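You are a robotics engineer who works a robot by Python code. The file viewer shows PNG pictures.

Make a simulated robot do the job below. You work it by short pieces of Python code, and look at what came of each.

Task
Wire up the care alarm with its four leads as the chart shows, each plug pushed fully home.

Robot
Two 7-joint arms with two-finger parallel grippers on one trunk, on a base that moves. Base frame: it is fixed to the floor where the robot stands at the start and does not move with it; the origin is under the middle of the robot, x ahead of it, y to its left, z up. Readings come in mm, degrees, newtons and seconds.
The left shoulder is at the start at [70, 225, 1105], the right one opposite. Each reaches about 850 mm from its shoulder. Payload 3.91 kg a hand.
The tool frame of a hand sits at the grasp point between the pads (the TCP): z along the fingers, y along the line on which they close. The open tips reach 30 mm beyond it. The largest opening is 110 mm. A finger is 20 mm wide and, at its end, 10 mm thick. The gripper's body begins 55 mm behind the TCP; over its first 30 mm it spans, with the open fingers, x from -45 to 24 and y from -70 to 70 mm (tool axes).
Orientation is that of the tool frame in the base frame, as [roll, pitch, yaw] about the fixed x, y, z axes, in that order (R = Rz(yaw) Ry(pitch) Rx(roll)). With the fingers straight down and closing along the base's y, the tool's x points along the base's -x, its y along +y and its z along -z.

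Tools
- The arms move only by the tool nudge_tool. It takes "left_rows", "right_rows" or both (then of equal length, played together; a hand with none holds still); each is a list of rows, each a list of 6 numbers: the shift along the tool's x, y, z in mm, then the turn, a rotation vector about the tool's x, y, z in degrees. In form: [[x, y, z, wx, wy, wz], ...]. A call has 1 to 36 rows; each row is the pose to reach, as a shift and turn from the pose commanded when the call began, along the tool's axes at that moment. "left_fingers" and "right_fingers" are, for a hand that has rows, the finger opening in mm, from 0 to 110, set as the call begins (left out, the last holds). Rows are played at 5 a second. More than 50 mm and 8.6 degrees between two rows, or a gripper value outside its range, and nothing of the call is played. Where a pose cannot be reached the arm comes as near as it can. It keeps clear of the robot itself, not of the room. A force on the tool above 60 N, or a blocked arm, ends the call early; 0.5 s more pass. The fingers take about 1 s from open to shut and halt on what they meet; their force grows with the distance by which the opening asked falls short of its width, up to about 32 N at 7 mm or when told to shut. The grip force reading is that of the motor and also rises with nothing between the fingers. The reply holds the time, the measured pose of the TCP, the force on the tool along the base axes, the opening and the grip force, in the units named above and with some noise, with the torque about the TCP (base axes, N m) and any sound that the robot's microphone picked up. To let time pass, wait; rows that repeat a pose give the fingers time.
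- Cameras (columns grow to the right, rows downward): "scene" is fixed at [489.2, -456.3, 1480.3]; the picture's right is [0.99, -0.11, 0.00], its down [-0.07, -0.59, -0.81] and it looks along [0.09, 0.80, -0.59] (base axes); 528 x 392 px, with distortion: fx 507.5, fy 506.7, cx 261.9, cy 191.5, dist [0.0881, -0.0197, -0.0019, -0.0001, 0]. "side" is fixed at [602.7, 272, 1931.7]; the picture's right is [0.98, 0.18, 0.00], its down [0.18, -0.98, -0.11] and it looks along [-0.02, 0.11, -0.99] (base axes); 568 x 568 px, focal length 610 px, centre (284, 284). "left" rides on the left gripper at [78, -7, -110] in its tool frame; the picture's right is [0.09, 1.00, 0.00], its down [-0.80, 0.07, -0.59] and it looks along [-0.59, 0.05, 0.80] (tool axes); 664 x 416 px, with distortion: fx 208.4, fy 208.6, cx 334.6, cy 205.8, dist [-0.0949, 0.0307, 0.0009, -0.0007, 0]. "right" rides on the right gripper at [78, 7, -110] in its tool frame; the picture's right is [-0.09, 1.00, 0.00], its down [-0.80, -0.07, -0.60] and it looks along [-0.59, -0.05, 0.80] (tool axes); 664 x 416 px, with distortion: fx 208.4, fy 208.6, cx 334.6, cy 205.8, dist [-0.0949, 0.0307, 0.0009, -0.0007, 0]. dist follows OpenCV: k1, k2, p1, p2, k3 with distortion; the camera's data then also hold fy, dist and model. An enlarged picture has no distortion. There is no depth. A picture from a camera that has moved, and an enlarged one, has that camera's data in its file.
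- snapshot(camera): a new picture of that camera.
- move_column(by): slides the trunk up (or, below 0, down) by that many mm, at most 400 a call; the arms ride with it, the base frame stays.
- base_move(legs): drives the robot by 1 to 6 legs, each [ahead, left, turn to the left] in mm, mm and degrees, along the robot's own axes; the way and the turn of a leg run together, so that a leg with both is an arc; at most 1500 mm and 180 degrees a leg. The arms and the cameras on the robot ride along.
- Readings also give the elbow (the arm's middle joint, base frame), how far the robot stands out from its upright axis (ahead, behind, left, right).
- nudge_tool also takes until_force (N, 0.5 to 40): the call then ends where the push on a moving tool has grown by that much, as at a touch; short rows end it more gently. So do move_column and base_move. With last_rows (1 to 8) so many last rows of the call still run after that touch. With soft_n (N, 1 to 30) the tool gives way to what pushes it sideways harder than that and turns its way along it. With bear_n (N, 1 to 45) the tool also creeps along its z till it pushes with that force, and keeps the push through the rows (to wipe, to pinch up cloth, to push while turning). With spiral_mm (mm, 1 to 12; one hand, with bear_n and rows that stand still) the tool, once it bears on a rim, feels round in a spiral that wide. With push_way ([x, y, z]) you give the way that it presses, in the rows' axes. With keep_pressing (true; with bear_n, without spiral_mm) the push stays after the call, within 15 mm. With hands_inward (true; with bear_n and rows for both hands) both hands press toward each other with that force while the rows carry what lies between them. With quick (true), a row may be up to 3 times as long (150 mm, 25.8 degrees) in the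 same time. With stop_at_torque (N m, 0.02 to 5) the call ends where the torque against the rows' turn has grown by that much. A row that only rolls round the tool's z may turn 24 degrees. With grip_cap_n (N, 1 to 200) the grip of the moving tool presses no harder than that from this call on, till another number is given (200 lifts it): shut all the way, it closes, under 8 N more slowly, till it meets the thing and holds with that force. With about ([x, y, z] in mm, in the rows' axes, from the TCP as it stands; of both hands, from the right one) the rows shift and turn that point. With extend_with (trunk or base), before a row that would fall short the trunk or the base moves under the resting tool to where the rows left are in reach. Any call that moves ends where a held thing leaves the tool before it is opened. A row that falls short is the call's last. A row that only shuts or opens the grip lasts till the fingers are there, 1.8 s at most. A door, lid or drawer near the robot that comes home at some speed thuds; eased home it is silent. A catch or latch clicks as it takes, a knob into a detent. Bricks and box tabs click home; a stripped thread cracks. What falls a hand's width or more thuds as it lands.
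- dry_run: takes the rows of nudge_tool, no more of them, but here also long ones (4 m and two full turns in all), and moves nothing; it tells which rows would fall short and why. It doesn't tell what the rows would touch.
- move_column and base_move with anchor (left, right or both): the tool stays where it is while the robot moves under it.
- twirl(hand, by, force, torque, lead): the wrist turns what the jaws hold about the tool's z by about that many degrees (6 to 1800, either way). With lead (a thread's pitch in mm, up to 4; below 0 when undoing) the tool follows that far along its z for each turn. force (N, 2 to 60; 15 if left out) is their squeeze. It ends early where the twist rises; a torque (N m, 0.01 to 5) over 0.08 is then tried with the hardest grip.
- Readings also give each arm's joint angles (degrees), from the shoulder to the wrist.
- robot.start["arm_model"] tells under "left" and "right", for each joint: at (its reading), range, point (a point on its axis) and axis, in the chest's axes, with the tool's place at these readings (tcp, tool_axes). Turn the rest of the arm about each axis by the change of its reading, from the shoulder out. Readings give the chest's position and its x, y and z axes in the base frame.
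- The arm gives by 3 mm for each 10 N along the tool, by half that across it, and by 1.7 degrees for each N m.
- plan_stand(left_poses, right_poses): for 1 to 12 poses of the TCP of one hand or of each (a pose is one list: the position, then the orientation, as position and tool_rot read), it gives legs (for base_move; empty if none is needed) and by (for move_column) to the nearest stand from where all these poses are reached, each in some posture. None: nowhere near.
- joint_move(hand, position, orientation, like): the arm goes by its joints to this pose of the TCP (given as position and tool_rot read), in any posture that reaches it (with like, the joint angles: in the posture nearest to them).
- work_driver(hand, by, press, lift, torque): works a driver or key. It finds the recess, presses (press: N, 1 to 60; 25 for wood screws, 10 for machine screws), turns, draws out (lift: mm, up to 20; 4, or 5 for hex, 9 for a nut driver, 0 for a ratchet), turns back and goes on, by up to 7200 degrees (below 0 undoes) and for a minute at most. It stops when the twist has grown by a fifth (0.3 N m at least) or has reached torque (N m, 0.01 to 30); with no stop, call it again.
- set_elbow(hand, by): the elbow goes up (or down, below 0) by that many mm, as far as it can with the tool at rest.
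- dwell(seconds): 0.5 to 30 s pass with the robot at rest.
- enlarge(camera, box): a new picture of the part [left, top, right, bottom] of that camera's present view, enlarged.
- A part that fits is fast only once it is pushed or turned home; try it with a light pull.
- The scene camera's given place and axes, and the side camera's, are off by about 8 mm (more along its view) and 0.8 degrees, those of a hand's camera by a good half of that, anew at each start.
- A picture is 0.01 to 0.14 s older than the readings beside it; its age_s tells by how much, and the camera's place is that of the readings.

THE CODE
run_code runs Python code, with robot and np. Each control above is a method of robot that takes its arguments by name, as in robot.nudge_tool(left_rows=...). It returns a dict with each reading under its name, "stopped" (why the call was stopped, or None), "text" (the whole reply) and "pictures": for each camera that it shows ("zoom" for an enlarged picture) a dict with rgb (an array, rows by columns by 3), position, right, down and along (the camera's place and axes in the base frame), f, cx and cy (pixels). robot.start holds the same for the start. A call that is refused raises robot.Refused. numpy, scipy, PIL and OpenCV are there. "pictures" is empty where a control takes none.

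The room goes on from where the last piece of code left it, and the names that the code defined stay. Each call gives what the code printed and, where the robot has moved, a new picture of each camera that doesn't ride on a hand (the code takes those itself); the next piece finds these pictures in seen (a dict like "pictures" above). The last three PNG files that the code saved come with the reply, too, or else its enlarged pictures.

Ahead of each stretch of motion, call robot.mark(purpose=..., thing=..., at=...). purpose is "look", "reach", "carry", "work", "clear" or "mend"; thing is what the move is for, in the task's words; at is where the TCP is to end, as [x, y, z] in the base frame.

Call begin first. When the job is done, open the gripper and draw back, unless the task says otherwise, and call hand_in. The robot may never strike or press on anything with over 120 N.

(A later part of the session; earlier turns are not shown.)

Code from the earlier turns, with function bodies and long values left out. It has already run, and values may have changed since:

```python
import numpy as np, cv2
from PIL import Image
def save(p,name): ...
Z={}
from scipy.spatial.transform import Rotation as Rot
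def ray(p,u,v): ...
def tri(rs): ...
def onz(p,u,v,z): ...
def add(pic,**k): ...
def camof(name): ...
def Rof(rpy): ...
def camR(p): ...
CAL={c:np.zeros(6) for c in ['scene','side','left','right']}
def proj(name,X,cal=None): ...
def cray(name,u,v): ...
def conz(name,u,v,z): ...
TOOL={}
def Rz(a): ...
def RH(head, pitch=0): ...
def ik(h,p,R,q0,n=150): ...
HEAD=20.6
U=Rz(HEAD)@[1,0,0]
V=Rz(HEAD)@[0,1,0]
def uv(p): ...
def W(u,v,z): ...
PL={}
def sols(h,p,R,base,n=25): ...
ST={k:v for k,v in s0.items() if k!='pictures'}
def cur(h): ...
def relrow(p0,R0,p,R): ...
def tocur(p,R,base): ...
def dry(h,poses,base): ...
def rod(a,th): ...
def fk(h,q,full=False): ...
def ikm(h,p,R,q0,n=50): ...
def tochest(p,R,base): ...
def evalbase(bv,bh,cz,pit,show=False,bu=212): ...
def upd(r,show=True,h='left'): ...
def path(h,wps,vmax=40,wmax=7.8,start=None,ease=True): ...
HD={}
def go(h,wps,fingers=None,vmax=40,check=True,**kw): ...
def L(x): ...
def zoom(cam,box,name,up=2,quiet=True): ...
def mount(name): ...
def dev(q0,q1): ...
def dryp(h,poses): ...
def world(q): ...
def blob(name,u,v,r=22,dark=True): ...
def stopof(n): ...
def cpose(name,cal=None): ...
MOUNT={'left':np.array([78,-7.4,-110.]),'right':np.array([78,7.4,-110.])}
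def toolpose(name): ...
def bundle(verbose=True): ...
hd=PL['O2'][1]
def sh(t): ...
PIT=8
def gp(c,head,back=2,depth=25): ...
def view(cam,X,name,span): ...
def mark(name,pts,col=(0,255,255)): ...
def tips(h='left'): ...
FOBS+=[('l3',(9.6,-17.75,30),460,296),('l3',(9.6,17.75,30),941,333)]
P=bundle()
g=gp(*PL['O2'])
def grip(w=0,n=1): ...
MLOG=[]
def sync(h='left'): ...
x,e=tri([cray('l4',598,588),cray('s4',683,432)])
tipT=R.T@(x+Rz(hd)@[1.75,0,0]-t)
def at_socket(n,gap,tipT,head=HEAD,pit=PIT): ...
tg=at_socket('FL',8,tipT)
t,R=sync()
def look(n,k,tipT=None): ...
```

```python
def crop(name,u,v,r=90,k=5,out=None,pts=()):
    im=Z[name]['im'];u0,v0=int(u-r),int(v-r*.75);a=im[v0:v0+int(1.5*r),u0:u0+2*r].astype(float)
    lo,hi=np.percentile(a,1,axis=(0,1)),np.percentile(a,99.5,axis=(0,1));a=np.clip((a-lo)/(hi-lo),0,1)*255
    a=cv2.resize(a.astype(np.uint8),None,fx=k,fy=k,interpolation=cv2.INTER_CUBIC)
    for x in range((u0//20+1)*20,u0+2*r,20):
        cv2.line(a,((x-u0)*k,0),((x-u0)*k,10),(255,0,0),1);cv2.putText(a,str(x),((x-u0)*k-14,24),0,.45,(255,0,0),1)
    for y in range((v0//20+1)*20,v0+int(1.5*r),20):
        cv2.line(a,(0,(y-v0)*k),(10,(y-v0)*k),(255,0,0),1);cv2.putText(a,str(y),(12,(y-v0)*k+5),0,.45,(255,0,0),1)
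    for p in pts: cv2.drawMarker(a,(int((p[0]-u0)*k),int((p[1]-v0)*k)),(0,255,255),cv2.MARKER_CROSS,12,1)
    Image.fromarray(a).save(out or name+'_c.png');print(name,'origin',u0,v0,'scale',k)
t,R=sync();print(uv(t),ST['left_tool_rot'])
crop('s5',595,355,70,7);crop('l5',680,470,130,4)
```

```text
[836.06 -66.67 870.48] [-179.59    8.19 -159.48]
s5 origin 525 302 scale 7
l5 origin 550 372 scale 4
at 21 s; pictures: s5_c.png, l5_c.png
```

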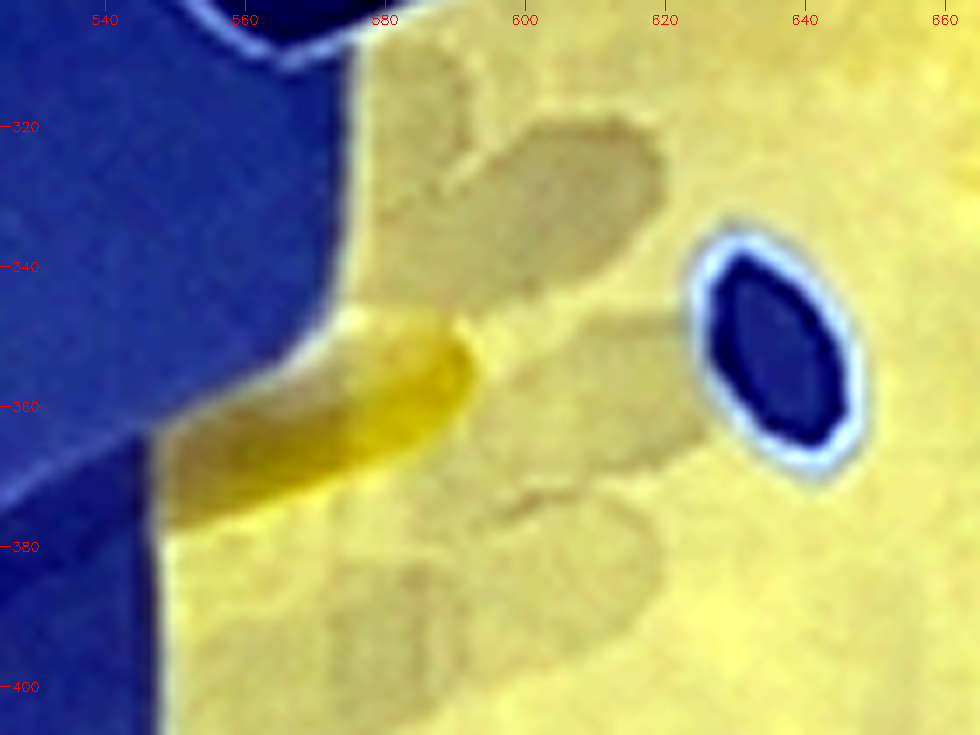

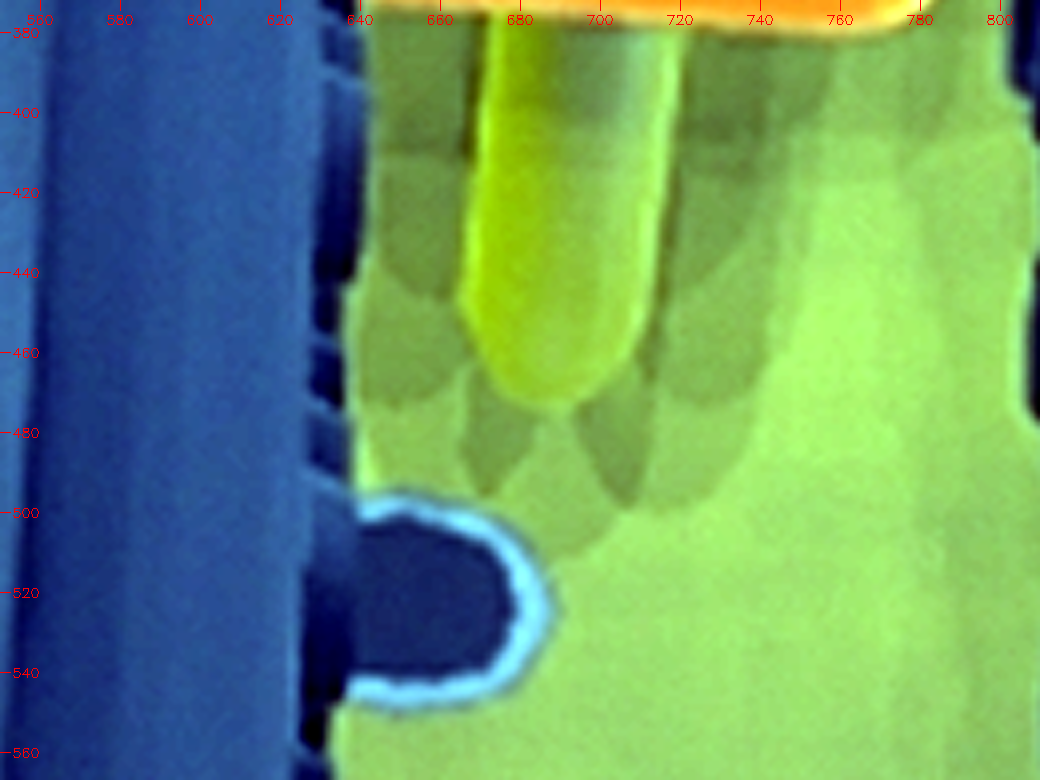

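```python
a,e=tri([cray('l5',689,449),cray('s5',583,355)]);b,e2=tri([cray('l5',651,522.5),cray('s5',636,352)])
print(uv(a),e,uv(b),e2,uv(P['FL']),'ball->hole',uv(b-a))
print('tip in tool now',R.T@(a+1.75*U-t),tipT)
def rel(d,rot=None,n=None,fr=None,hold=0,**kw):
    """small step d (base frame) from the commanded pose; rot: rotation vector, base frame, degrees"""
    t,R=cur('left');row=np.r_[R.T@d,R.T@(np.zeros(3) if rot is None else np.array(rot,float))]
    if fr is None:
        n=n or 1;fr=np.arange(1,n+1)/n
    rows=[list(map(float,row*f)) for f in list(fr)+[1]*hold]
    r=upd(robot.nudge_tool(left_rows=rows,**kw));t2,R2=sync()
    print('   moved',uv(t2-t),'asked',uv(d),'now',uv(t2),np.round(ST['left_tool_rot'],2));return r
```

```text
[871.2  -66.69 843.27] [0.18030502213567906, 0.18030502213586314] [880.39 -68.97 842.22] [0.011923400075020081, 0.01192340007494069] [880.17 -69.05 842.61] ball->hole [ 9.2  -2.28 -1.04]
tip in tool now [-32.63   0.26  32.19] [-31.71   0.23  30.32]
at 21 s; pictures: none, as the robot has not moved
```

```python
def onv(name,u,v,vv):
    o,d=cray(name,u,v);return o+d*(vv-o@V)/(d@V)
rr=onv('s5',317,458,a@V);print('rear',uv(rr),'pitch',np.degrees(np.arctan2(a[2]-rr[2],(a-rr)@U)))
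robot.mark(purpose='work',thing='orange plug into the flasher input',at=L(t+(b-a)+12*U))
rel(W(6,-2.28,-1.04),rot=-0.3*U,fr=[.6,1])
tipT=R.T@(a+1.75*U-t)
look('FL',6,tipT);crop('s6',610,355,70,7);crop('l6',680,470,130,4)
```

```text
rear [818.76 -66.69 843.14] pitch 0.13760548433574632
stop: None | t 22.0 | uvz [841.75 -70.68 867.  ] rot [-179.6, 8.2, -159.5] F [ 0.11  0.28 -0.2 ] w 11.0 g 32.1 q [26.2, -0.2, -8.1, 64.0, -4.3, -82.1, 27.1]
    {"left joints allow a turn about the tool's z of": [340.0, -120.0]}
   moved [ 6.35 -3.6  -3.02] asked [ 6.   -2.28 -1.04] now [842.41 -70.26 867.46] [-179.62    8.24 -159.55]
l6 [[648.8, 527.6], [633.6, 496.8]]
s6 [[635.7, 350.8], [634.3, 368.2]]
s6 origin 540 302 scale 7
l6 origin 550 372 scale 4
at 22 s; pictures: scene, side, s6.png, s6_c.png, l6_c.png
```

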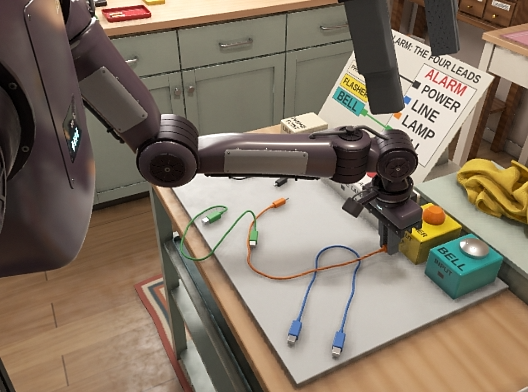

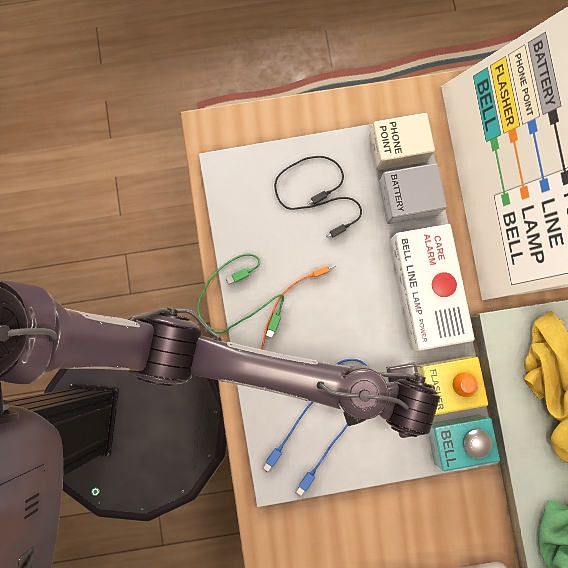

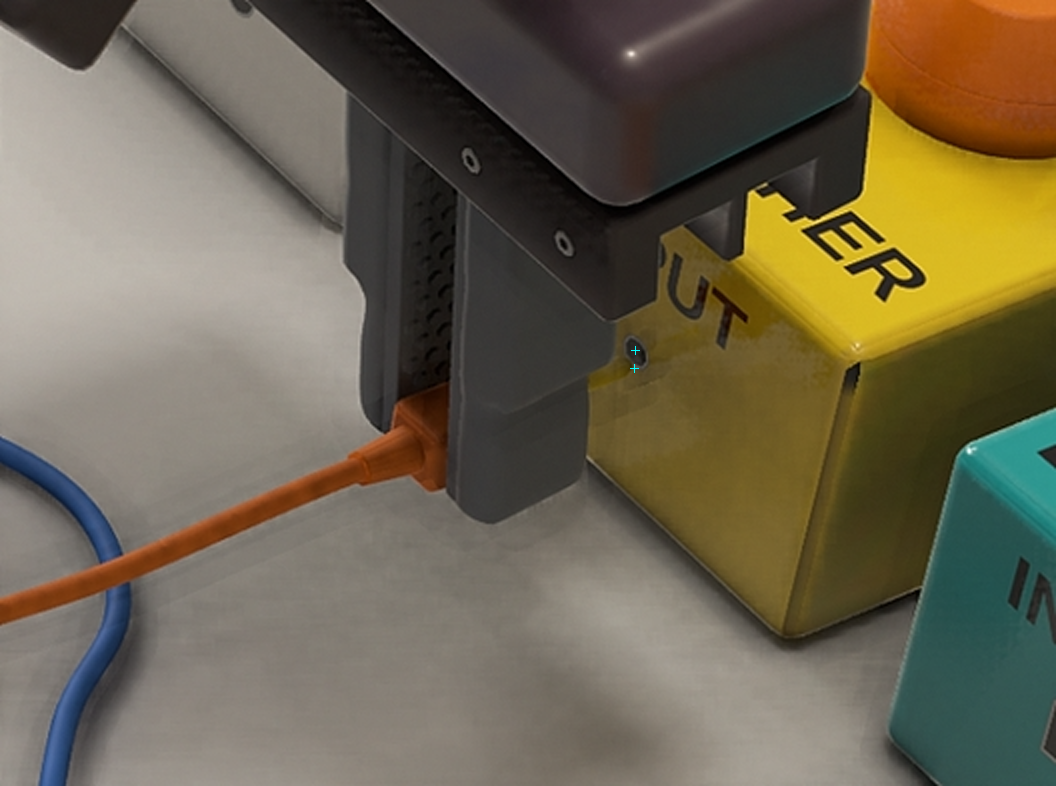

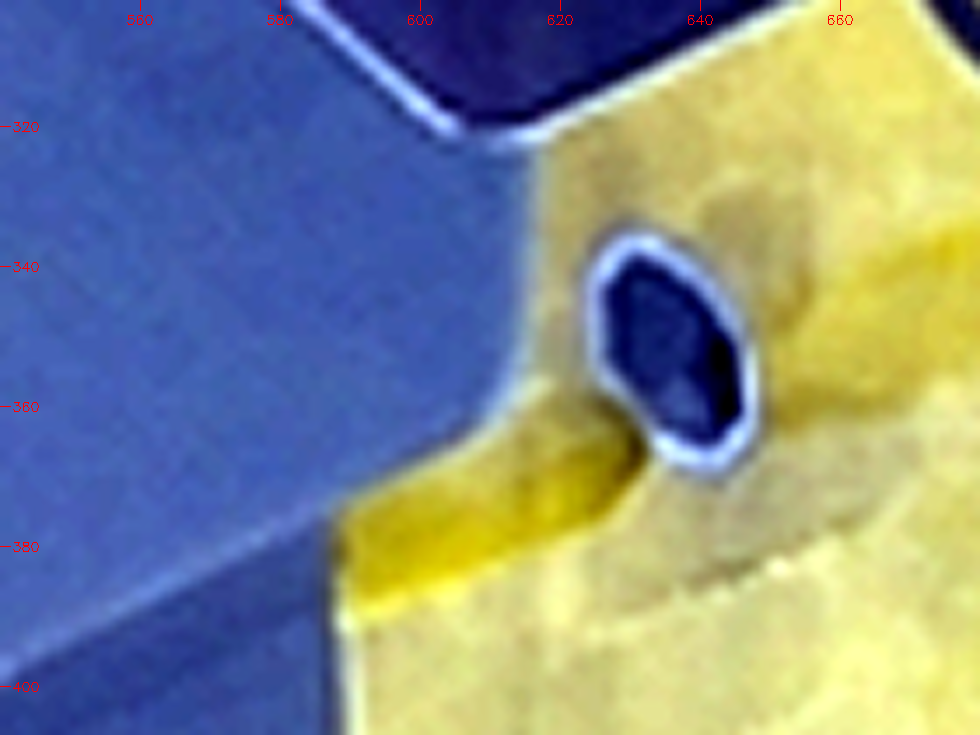

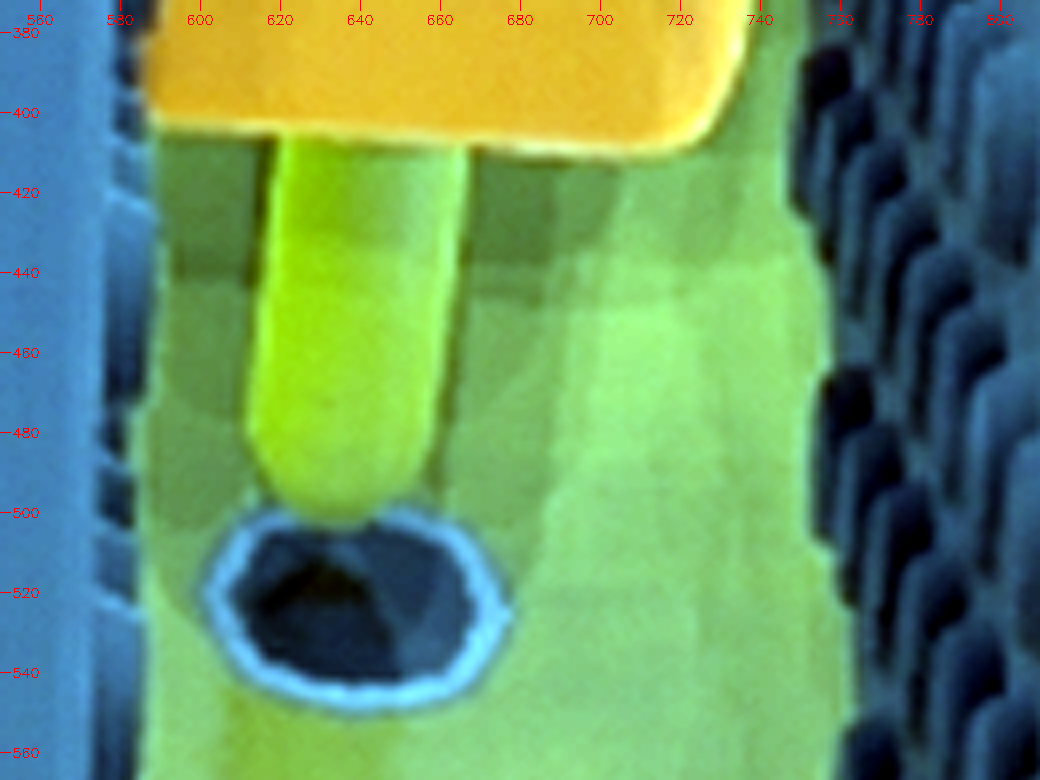

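```python
def off(k,lp,sp,ls,ss):
    a,e=tri([cray('l%d'%k,*lp),cray('s%d'%k,*sp)]);b,e2=tri([cray('l%d'%k,*ls),cray('s%d'%k,*ss)])
    print('pin',uv(a),round(e[0],2),'hole',uv(b),round(e2[0],2),'pin->hole',uv(b-a));return b-a
d=off(6,(635.5,479),(622.5,367.5),(639,523),(636,352))
```

```text
pin [876.52 -70.36 841.39] 0.18 hole [879.36 -69.84 843.16] 0.13 pin->hole [2.84 0.52 1.77]
at 22 s; pictures: none, as the robot has not moved
```

```python
def rows_w(pts,**kw):
    """pts: (u,v,z) offsets from the commanded pose"""
    t,R=cur('left');rows=[list(map(float,np.r_[R.T@W(*p),0,0,0])) for p in pts]
    r=upd(robot.nudge_tool(left_rows=rows,**kw));t2,R2=sync()
    print('   moved',uv(t2-t),'asked',pts[-1],'now',uv(t2),np.round(ST['left_tool_rot'],2),'M',r['left_moment'], 'meanF',uv(np.array(r.get('left_mean force',[0,0,0]))));return r
r=rows_w([(0,.4,1.6),(.5,.4,1.6),(2,.4,1.6),(3.5,.4,1.6),(5,.4,1.6),(6.5,.4,1.6),(8,.4,1.6)],until_force=5)
look('FL',7)
```

```text
stop: None | t 23.9 | uvz [850.3  -69.84 869.2 ] rot [-179.6, 8.2, -159.5] F [-2.11  0.36  1.8 ] w 11.0 g 31.6 q [28.0, -0.2, -7.8, 61.5, -4.4, -81.4, 26.8]
    {"left joints allow a turn about the tool's z of": [340.0, -120.0]}
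   moved [9.39 1.44 1.41] asked (8, 0.4, 1.6) now [851.81 -68.82 868.88] [-179.72    8.18 -159.48] M [0.04, 0.0, 0.0] meanF [0. 0. 0.]
l7 [[649.4, 540.2]]
s7 [[635.7, 350.8]]
at 24 s; pictures: scene, side, l7.png, s7.png
```

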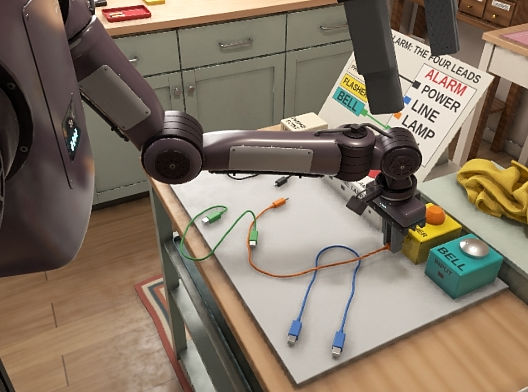

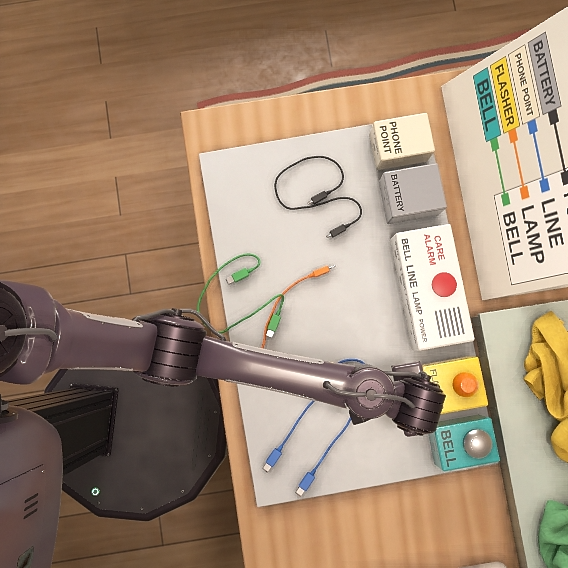

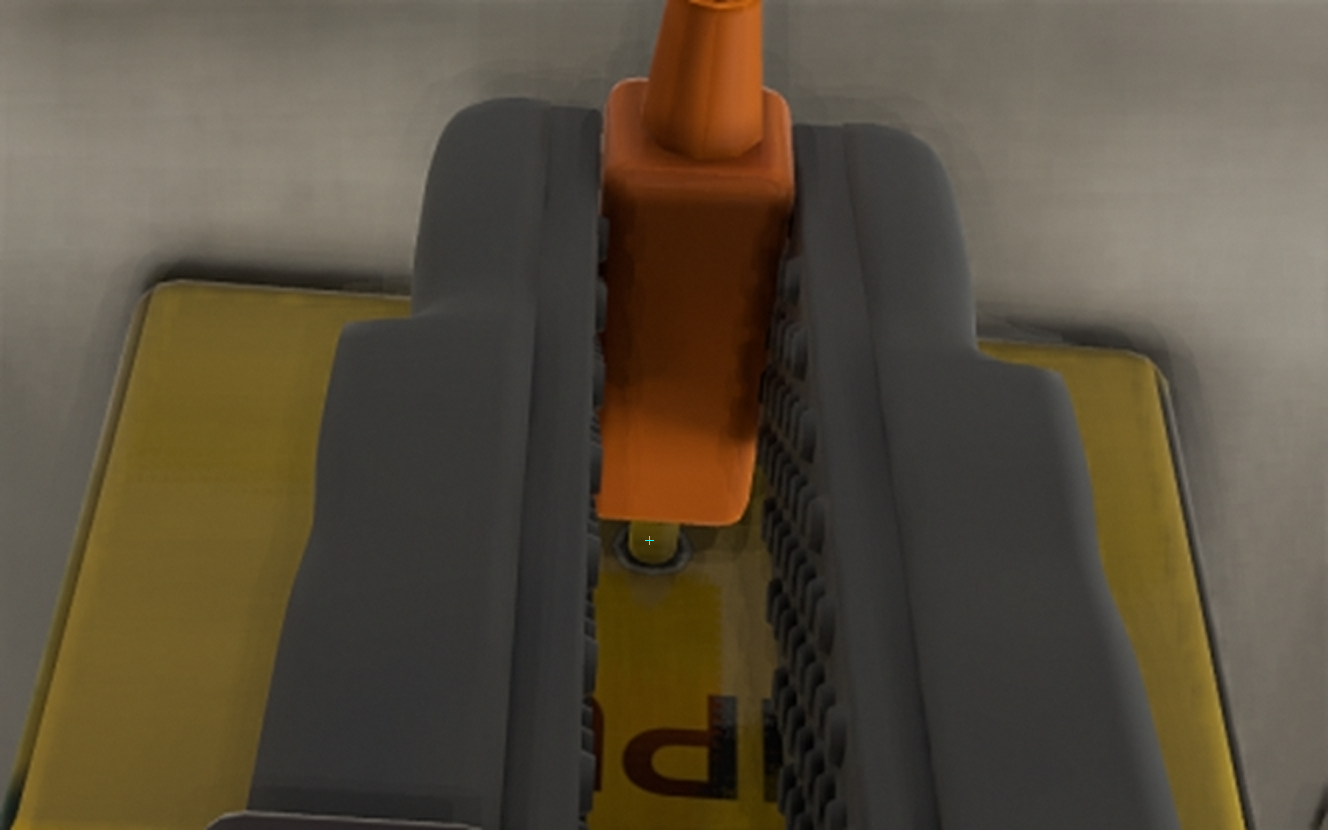

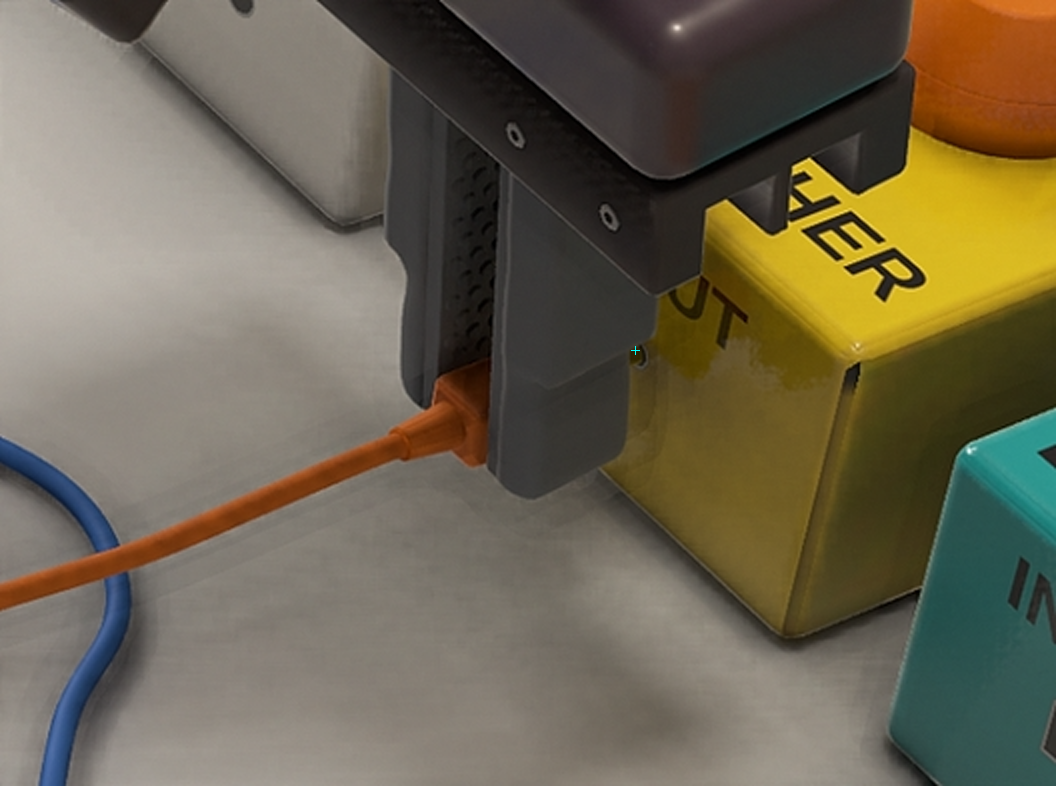

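```python
r=rows_w([(u,0,.3) for u in (1.5,3,4.5,6,7,8,9,10,11)],until_force=18)
print(r['text'])
look('FL',8)
```

```text
stop: None | t 26.0 | uvz [858.58 -69.96 870.5 ] rot [-179.7, 7.7, -159.6] F [-8.01  0.02  1.9 ] w 11.0 g 32.1 q [30.3, -0.4, -7.3, 58.2, -4.5, -80.9, 26.4]
    {"left joints allow a turn about the tool's z of": [330.0, -130.0], 'heard': 'snap'}
   moved [ 7.47 -1.17 -0.45] asked (11, 0, 0.3) now [859.28 -69.99 868.42] [-179.73    7.77 -159.57] M [-0.04, 0.09, 0.04] meanF [0. 0. 0.]
clock: 26.0
left_position: [828.3, 236.6, 870.5]
left_tool_rot: [-179.7, 7.7, -159.6]
left_contact_force: [-7.5, -2.8, 1.9]
left_moment: [-0.04, 0.09, 0.04]
left_width: 11.0
left_grasp_force: 32.1
left_joint angles: [30.3, -0.4, -7.3, 58.2, -4.5, -80.9, 26.4]
left_elbow: [444.6, 241.3, 1091.4]
right_position: [637.4, -113.4, 1370.6]
right_tool_rot: [-179.9, 20.0, 140.1]
right_contact_force: [-0.5, 0.4, -0.3]
right_moment: [-0.03, -0.01, 0.0]
right_width: 110.2
right_grasp_force: 0.2
right_joint angles: [170.2, 19.6, -126.9, 113.2, -78.4, 49.6, -154.8]
right_elbow: [385.4, -296.3, 1620.5]
left joints allow a turn about the tool's z of: [330.0, -130.0]
trunk travel left (down, up): [-833.0, 107.0]
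robot x, y, heading: [224.0, 4.2, 5.4]
stands out: [661.0, 265.0, 280.0, 383.0]
chest position: [228.9, 0.1, 1339.5]
chest axes: [[0.9959, 0.0902, -0.002], [-0.0902, 0.9959, 0.0005], [0.0021, -0.0003, 1.0]]
heard: snap
l8 [[643.6, 549.6]]
s8 [[635.7, 350.8]]
at 26 s; pictures: scene, side, l8.png, s8.png
```

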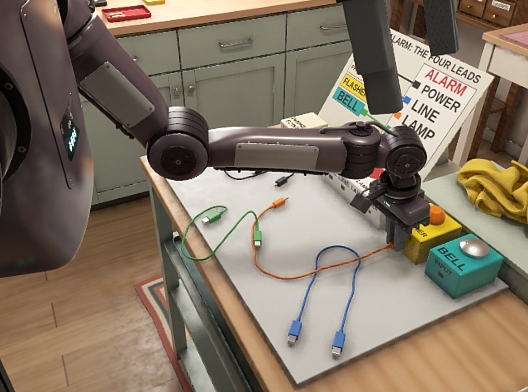

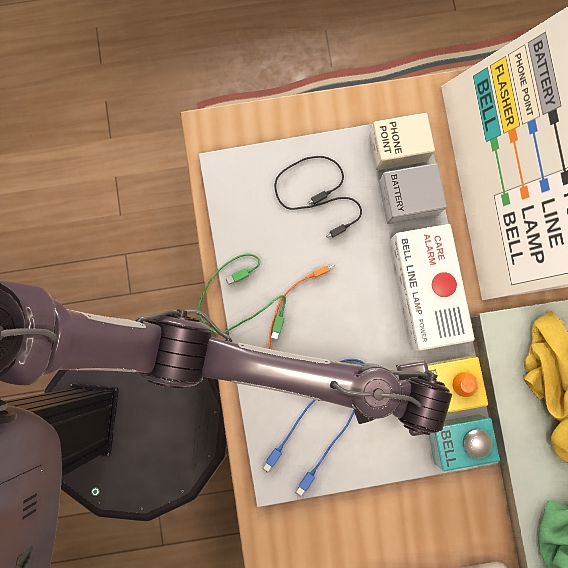

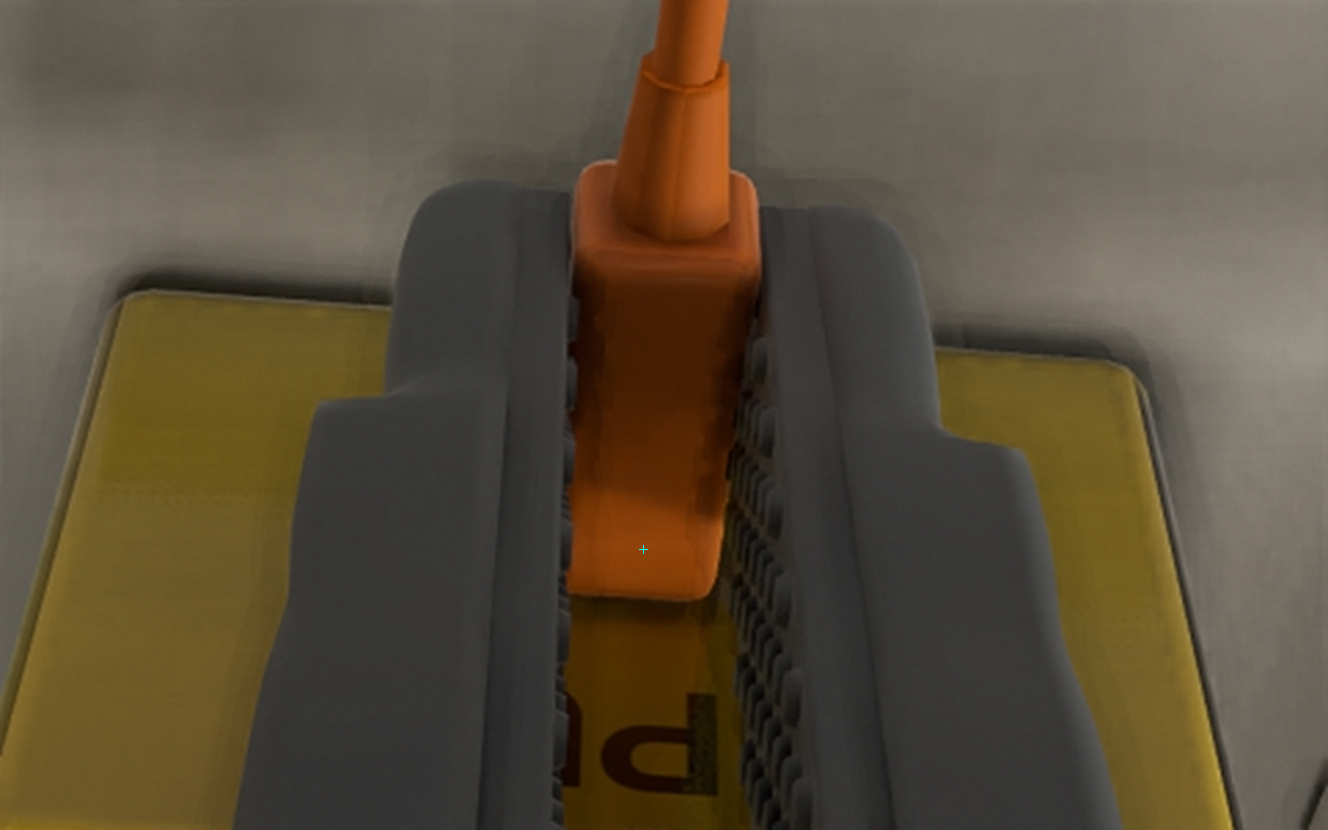

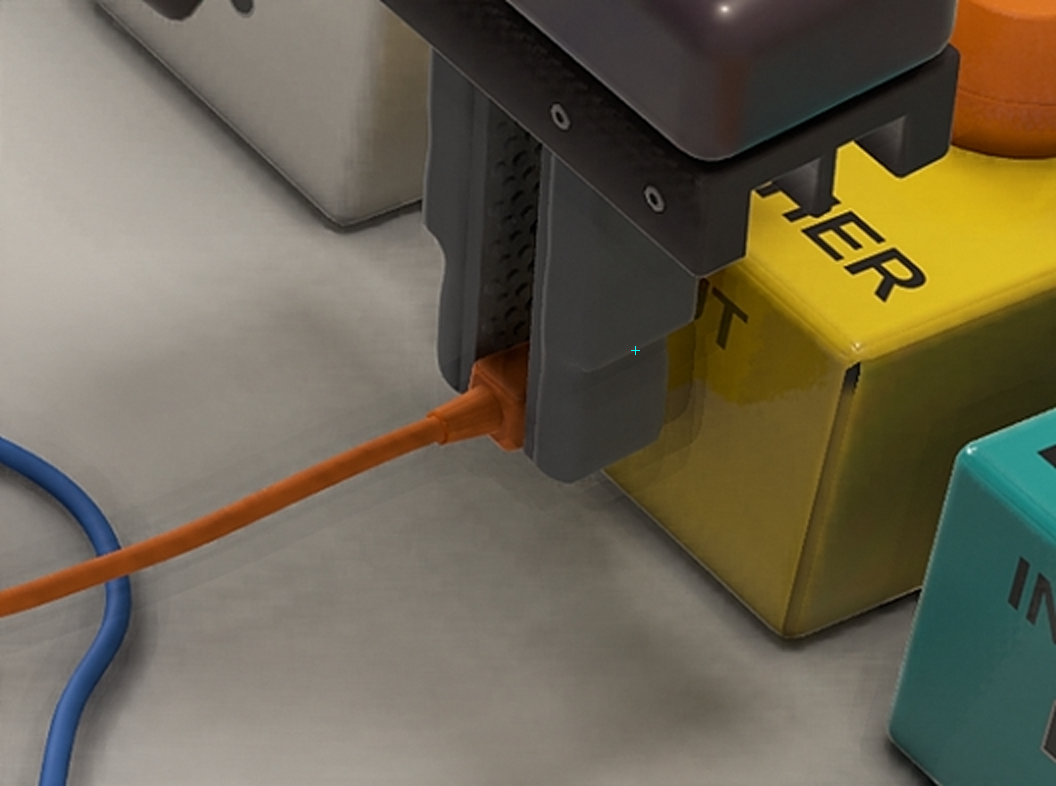

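```python
r=rows_w([(-2.5,0,0),(-4.3,0,0),(-4.3,0,0),(-4.3,0,0)])
look('FL',9)
```

```text
stop: None | t 26.9 | uvz [858.36 -69.98 870.3 ] rot [-179.6, 8.3, -159.6] F [ 1.44  0.42 -0.7 ] w 11.0 g 32.2 q [29.3, -0.3, -7.5, 59.8, -4.4, -80.9, 26.5]
    {'left_mean force': [1.28, -0.65, -0.5], 'right_mean force': [0.18, -0.06, -0.13], "left joints allow a turn about the tool's z of": [340.0, -120.0]}
   moved [ 0.36  1.18 -0.22] asked (-4.3, 0, 0) now [859.64 -68.8  868.2 ] [-179.55    8.2  -159.57] M [0.03, -0.01, 0.01] meanF [ 0.97 -1.06 -0.5 ]
l9 [[647.9, 551.6]]
s9 [[635.7, 350.8]]
at 27 s; pictures: scene, side, l9.png, s9.png
```

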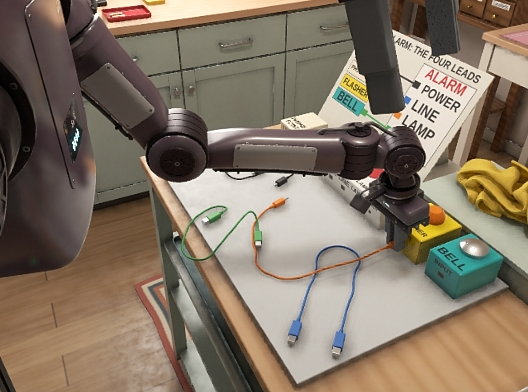

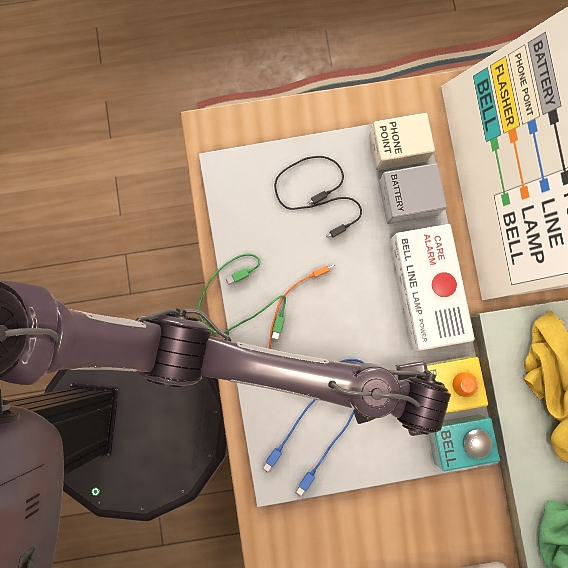

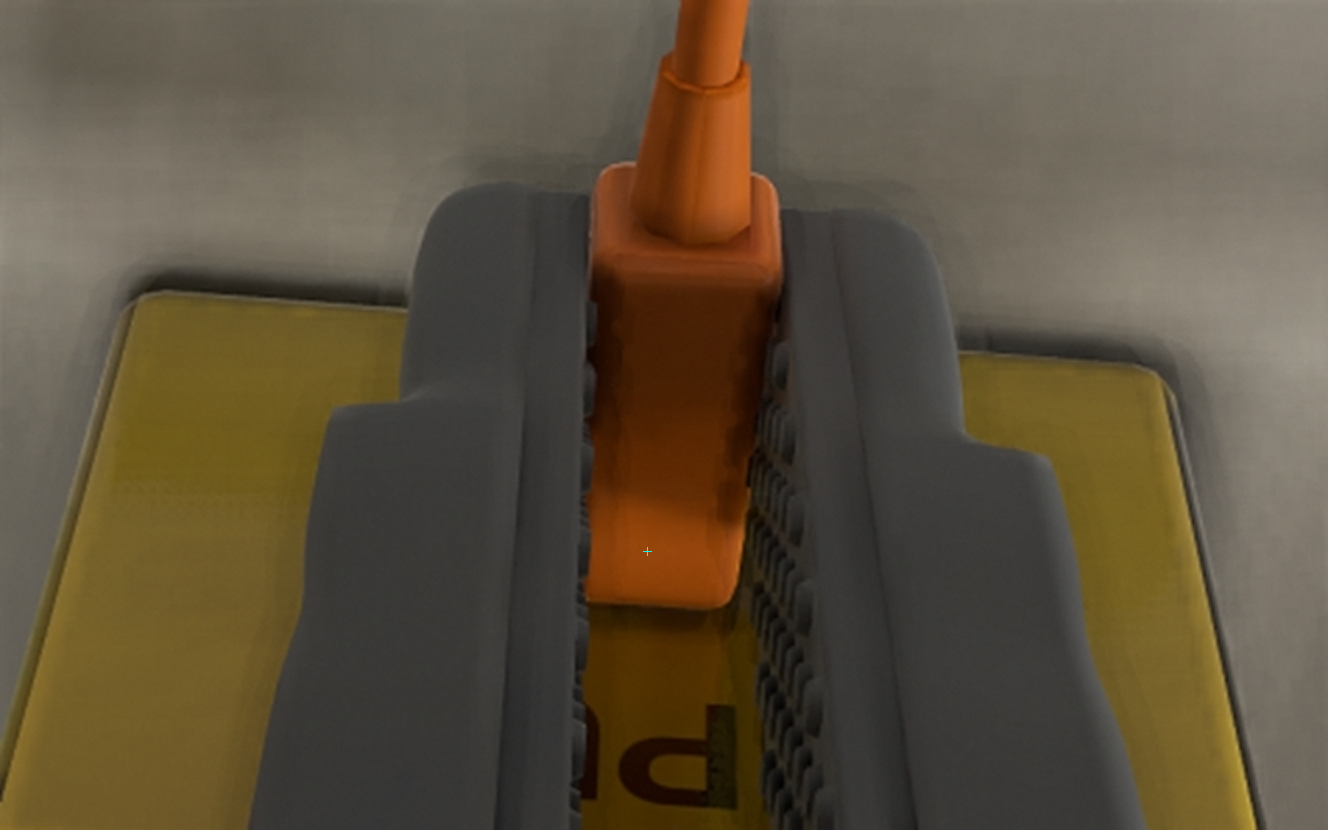

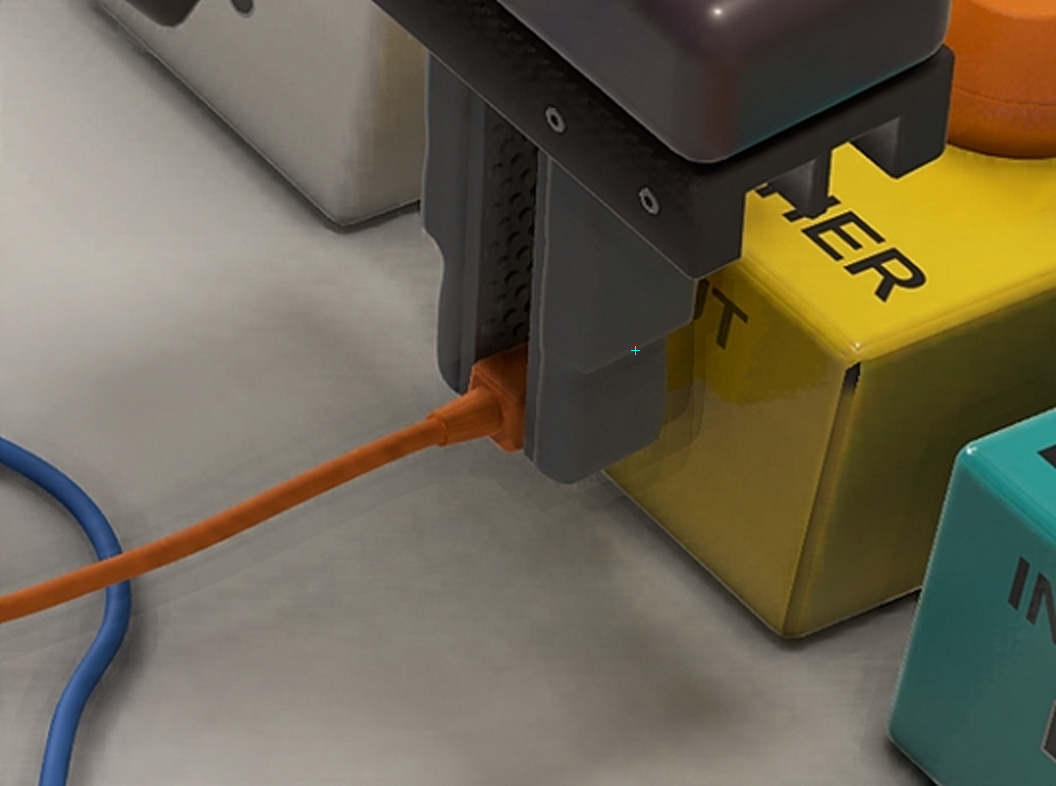

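```python
view('side',W(700,150,818),'t10',200);view('scene',W(700,150,818),'s10',220)
```

```text
at 27 s; pictures: t10.png, s10.png
```

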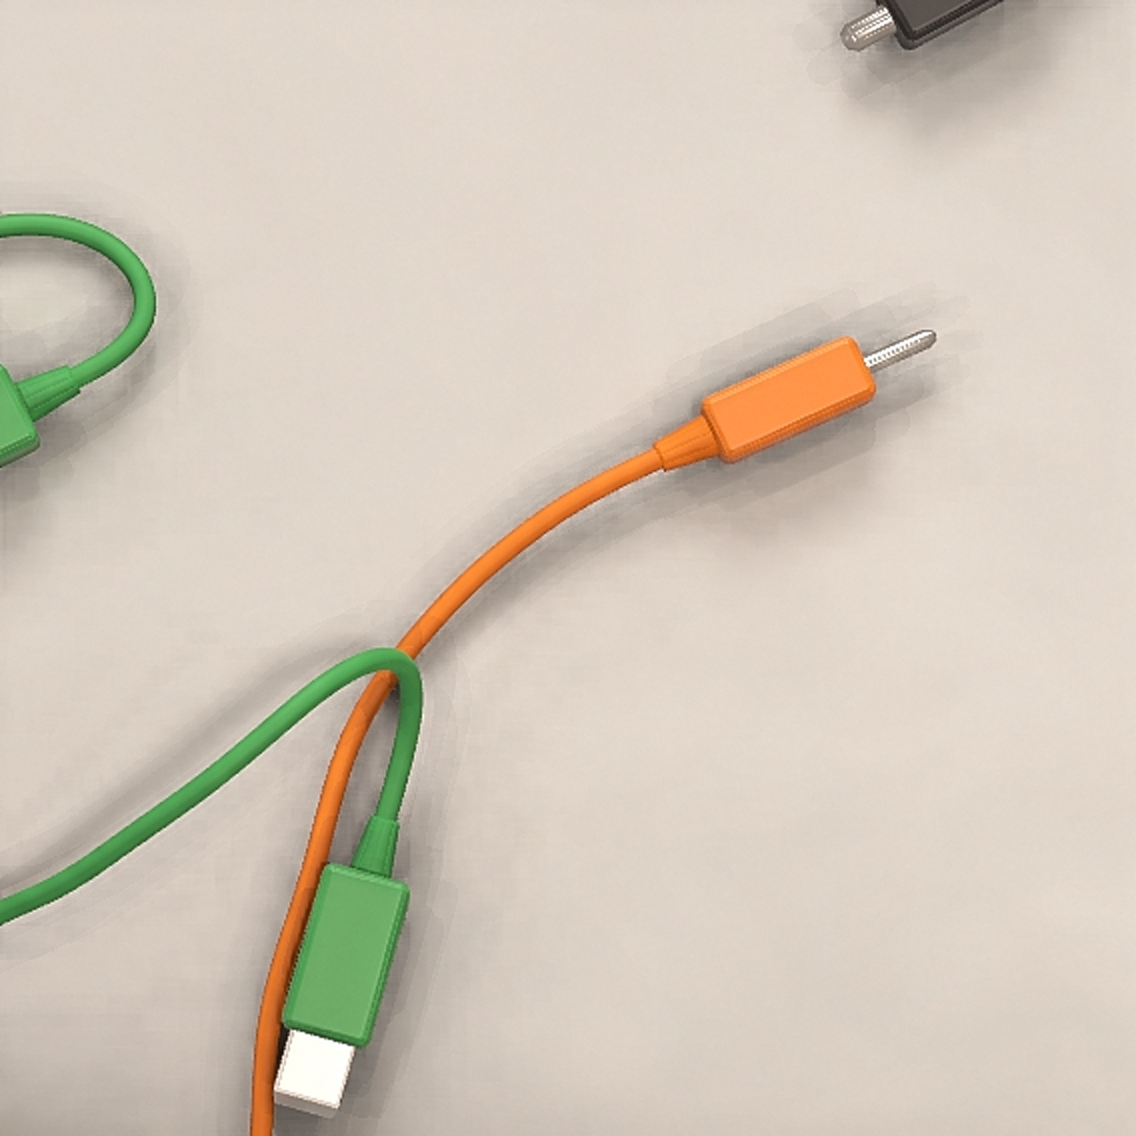

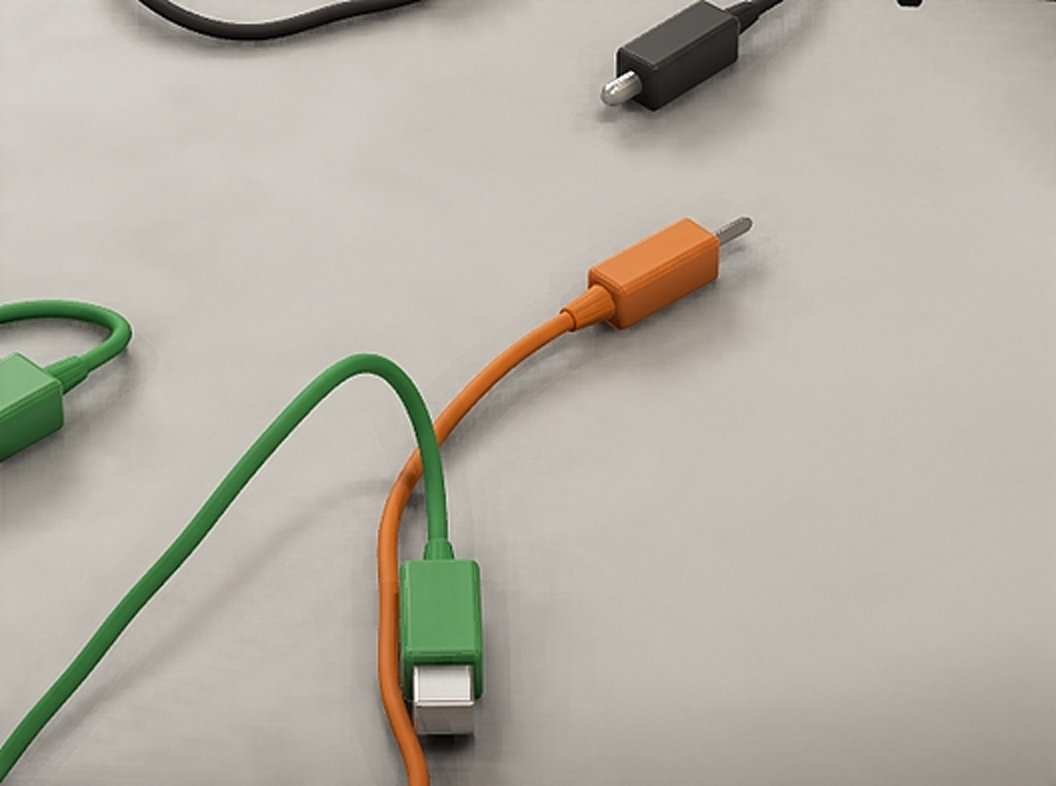

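```python
def sync(h='left'):
    p=robot.snapshot(camera=h)['pictures'][h];t0,R0=cur(h)
    if ST.get('_synced')==ST['clock']: return t0,R0
    Rm=np.mean([m[1] for m in MLOG],0);u_,_,vt=np.linalg.svd(Rm);Rm=u_@vt
    R=camR(p)@Rm.T;t=np.array(p['position'])-R@MOUNT[h]
    t=(t+t0)/2;R=Rot.from_matrix([R,R0]).mean().as_matrix()
    ST[h+'_position']=t;ST[h+'_tool_rot']=Rot.from_matrix(R).as_euler('xyz',degrees=True);ST['_synced']=ST['clock']
    return t,R
def plug(tn,sn,tt,tr,st,sr):
    a,e=tri([cray(tn,*tt),cray(sn,*st)]);b,e2=tri([cray(tn,*tr),cray(sn,*sr)])
    d=a-b;print('tip',uv(a),'rear',uv(b),np.round(e+e2,1),'len',np.linalg.norm(d));d[2]=0;d/=np.linalg.norm(d)
    c=b+25*d;c[2]=818.5;return c,np.degrees(np.arctan2(d[1],d[0]))
c,hd=plug('t10','s10',(927,339),(660,457),(746,224),(568,319));print(uv(c),hd)
def gp(c,head,back=2,z=846.7):
    R=RH(head,PIT);p=c-Rz(head)@[back,0,0]-R[:,2]*25;p[2]=z;return p
g=gp(c,hd);t,R=cur('left');HD['left']=HEAD
wps=[(t+[0,0,30]-4*U,HEAD,PIT),(t*.5+g*.5+[0,0,50],(HEAD+hd)/2,PIT+3),(g+[0,0,28],hd,PIT),(g,hd,PIT)]
print(robot.dry_run(left_rows=path('left',wps,35)[0])['text'])
robot.mark(purpose='clear',thing='orange plug in the flasher input',at=L(t+[0,0,30]))
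grip(30);sync()
robot.mark(purpose='reach',thing='orange lead, alarm-end plug',at=L(g))
r=go('left',wps,vmax=35)
t,R=sync();print(uv(t),uv(g))
view('left',c+Rz(hd)@[10,0,0],'l11',90);view('scene',c+[0,0,10],'s11',110)
```

```text
tip [770.22 179.27 818.45] rear [719.74 166.96 818.28] [0.1 0.1 0.1 0.1] len 51.965335865683564
[744.03 172.88 818.5 ] 34.30061633950274
every row is in reach
stop: None | t 28.1 | uvz [856.89 -68.79 867.9 ] rot [-179.6, 8.3, -159.6] F [-0.33 -0.3   0.5 ] w 30.0 g 0.0 q [29.2, -0.3, -7.5, 59.9, -4.4, -80.9, 26.6]
    {'left_mean force': [1.06, 0.29, -0.15], 'right_mean force': [0.09, -0.09, 0.09], "left joints allow a turn about the tool's z of": [340.0, -120.0]}
stop: None | t 30.7 | uvz [737.7  170.34 846.8 ] rot [180.0, 7.7, -145.9] F [ 0.6  -0.12 -0.2 ] w 30.0 g 0.0 q [-1.4, 1.0, 22.8, 93.9, -7.9, -85.2, 14.2]
    {"left joints allow a turn about the tool's z of": [290.0, -180.0]}
[738.19 170.32 846.42] [738.7  171.59 846.7 ]
at 31 s; pictures: scene, side, l11.png, s11.png
```

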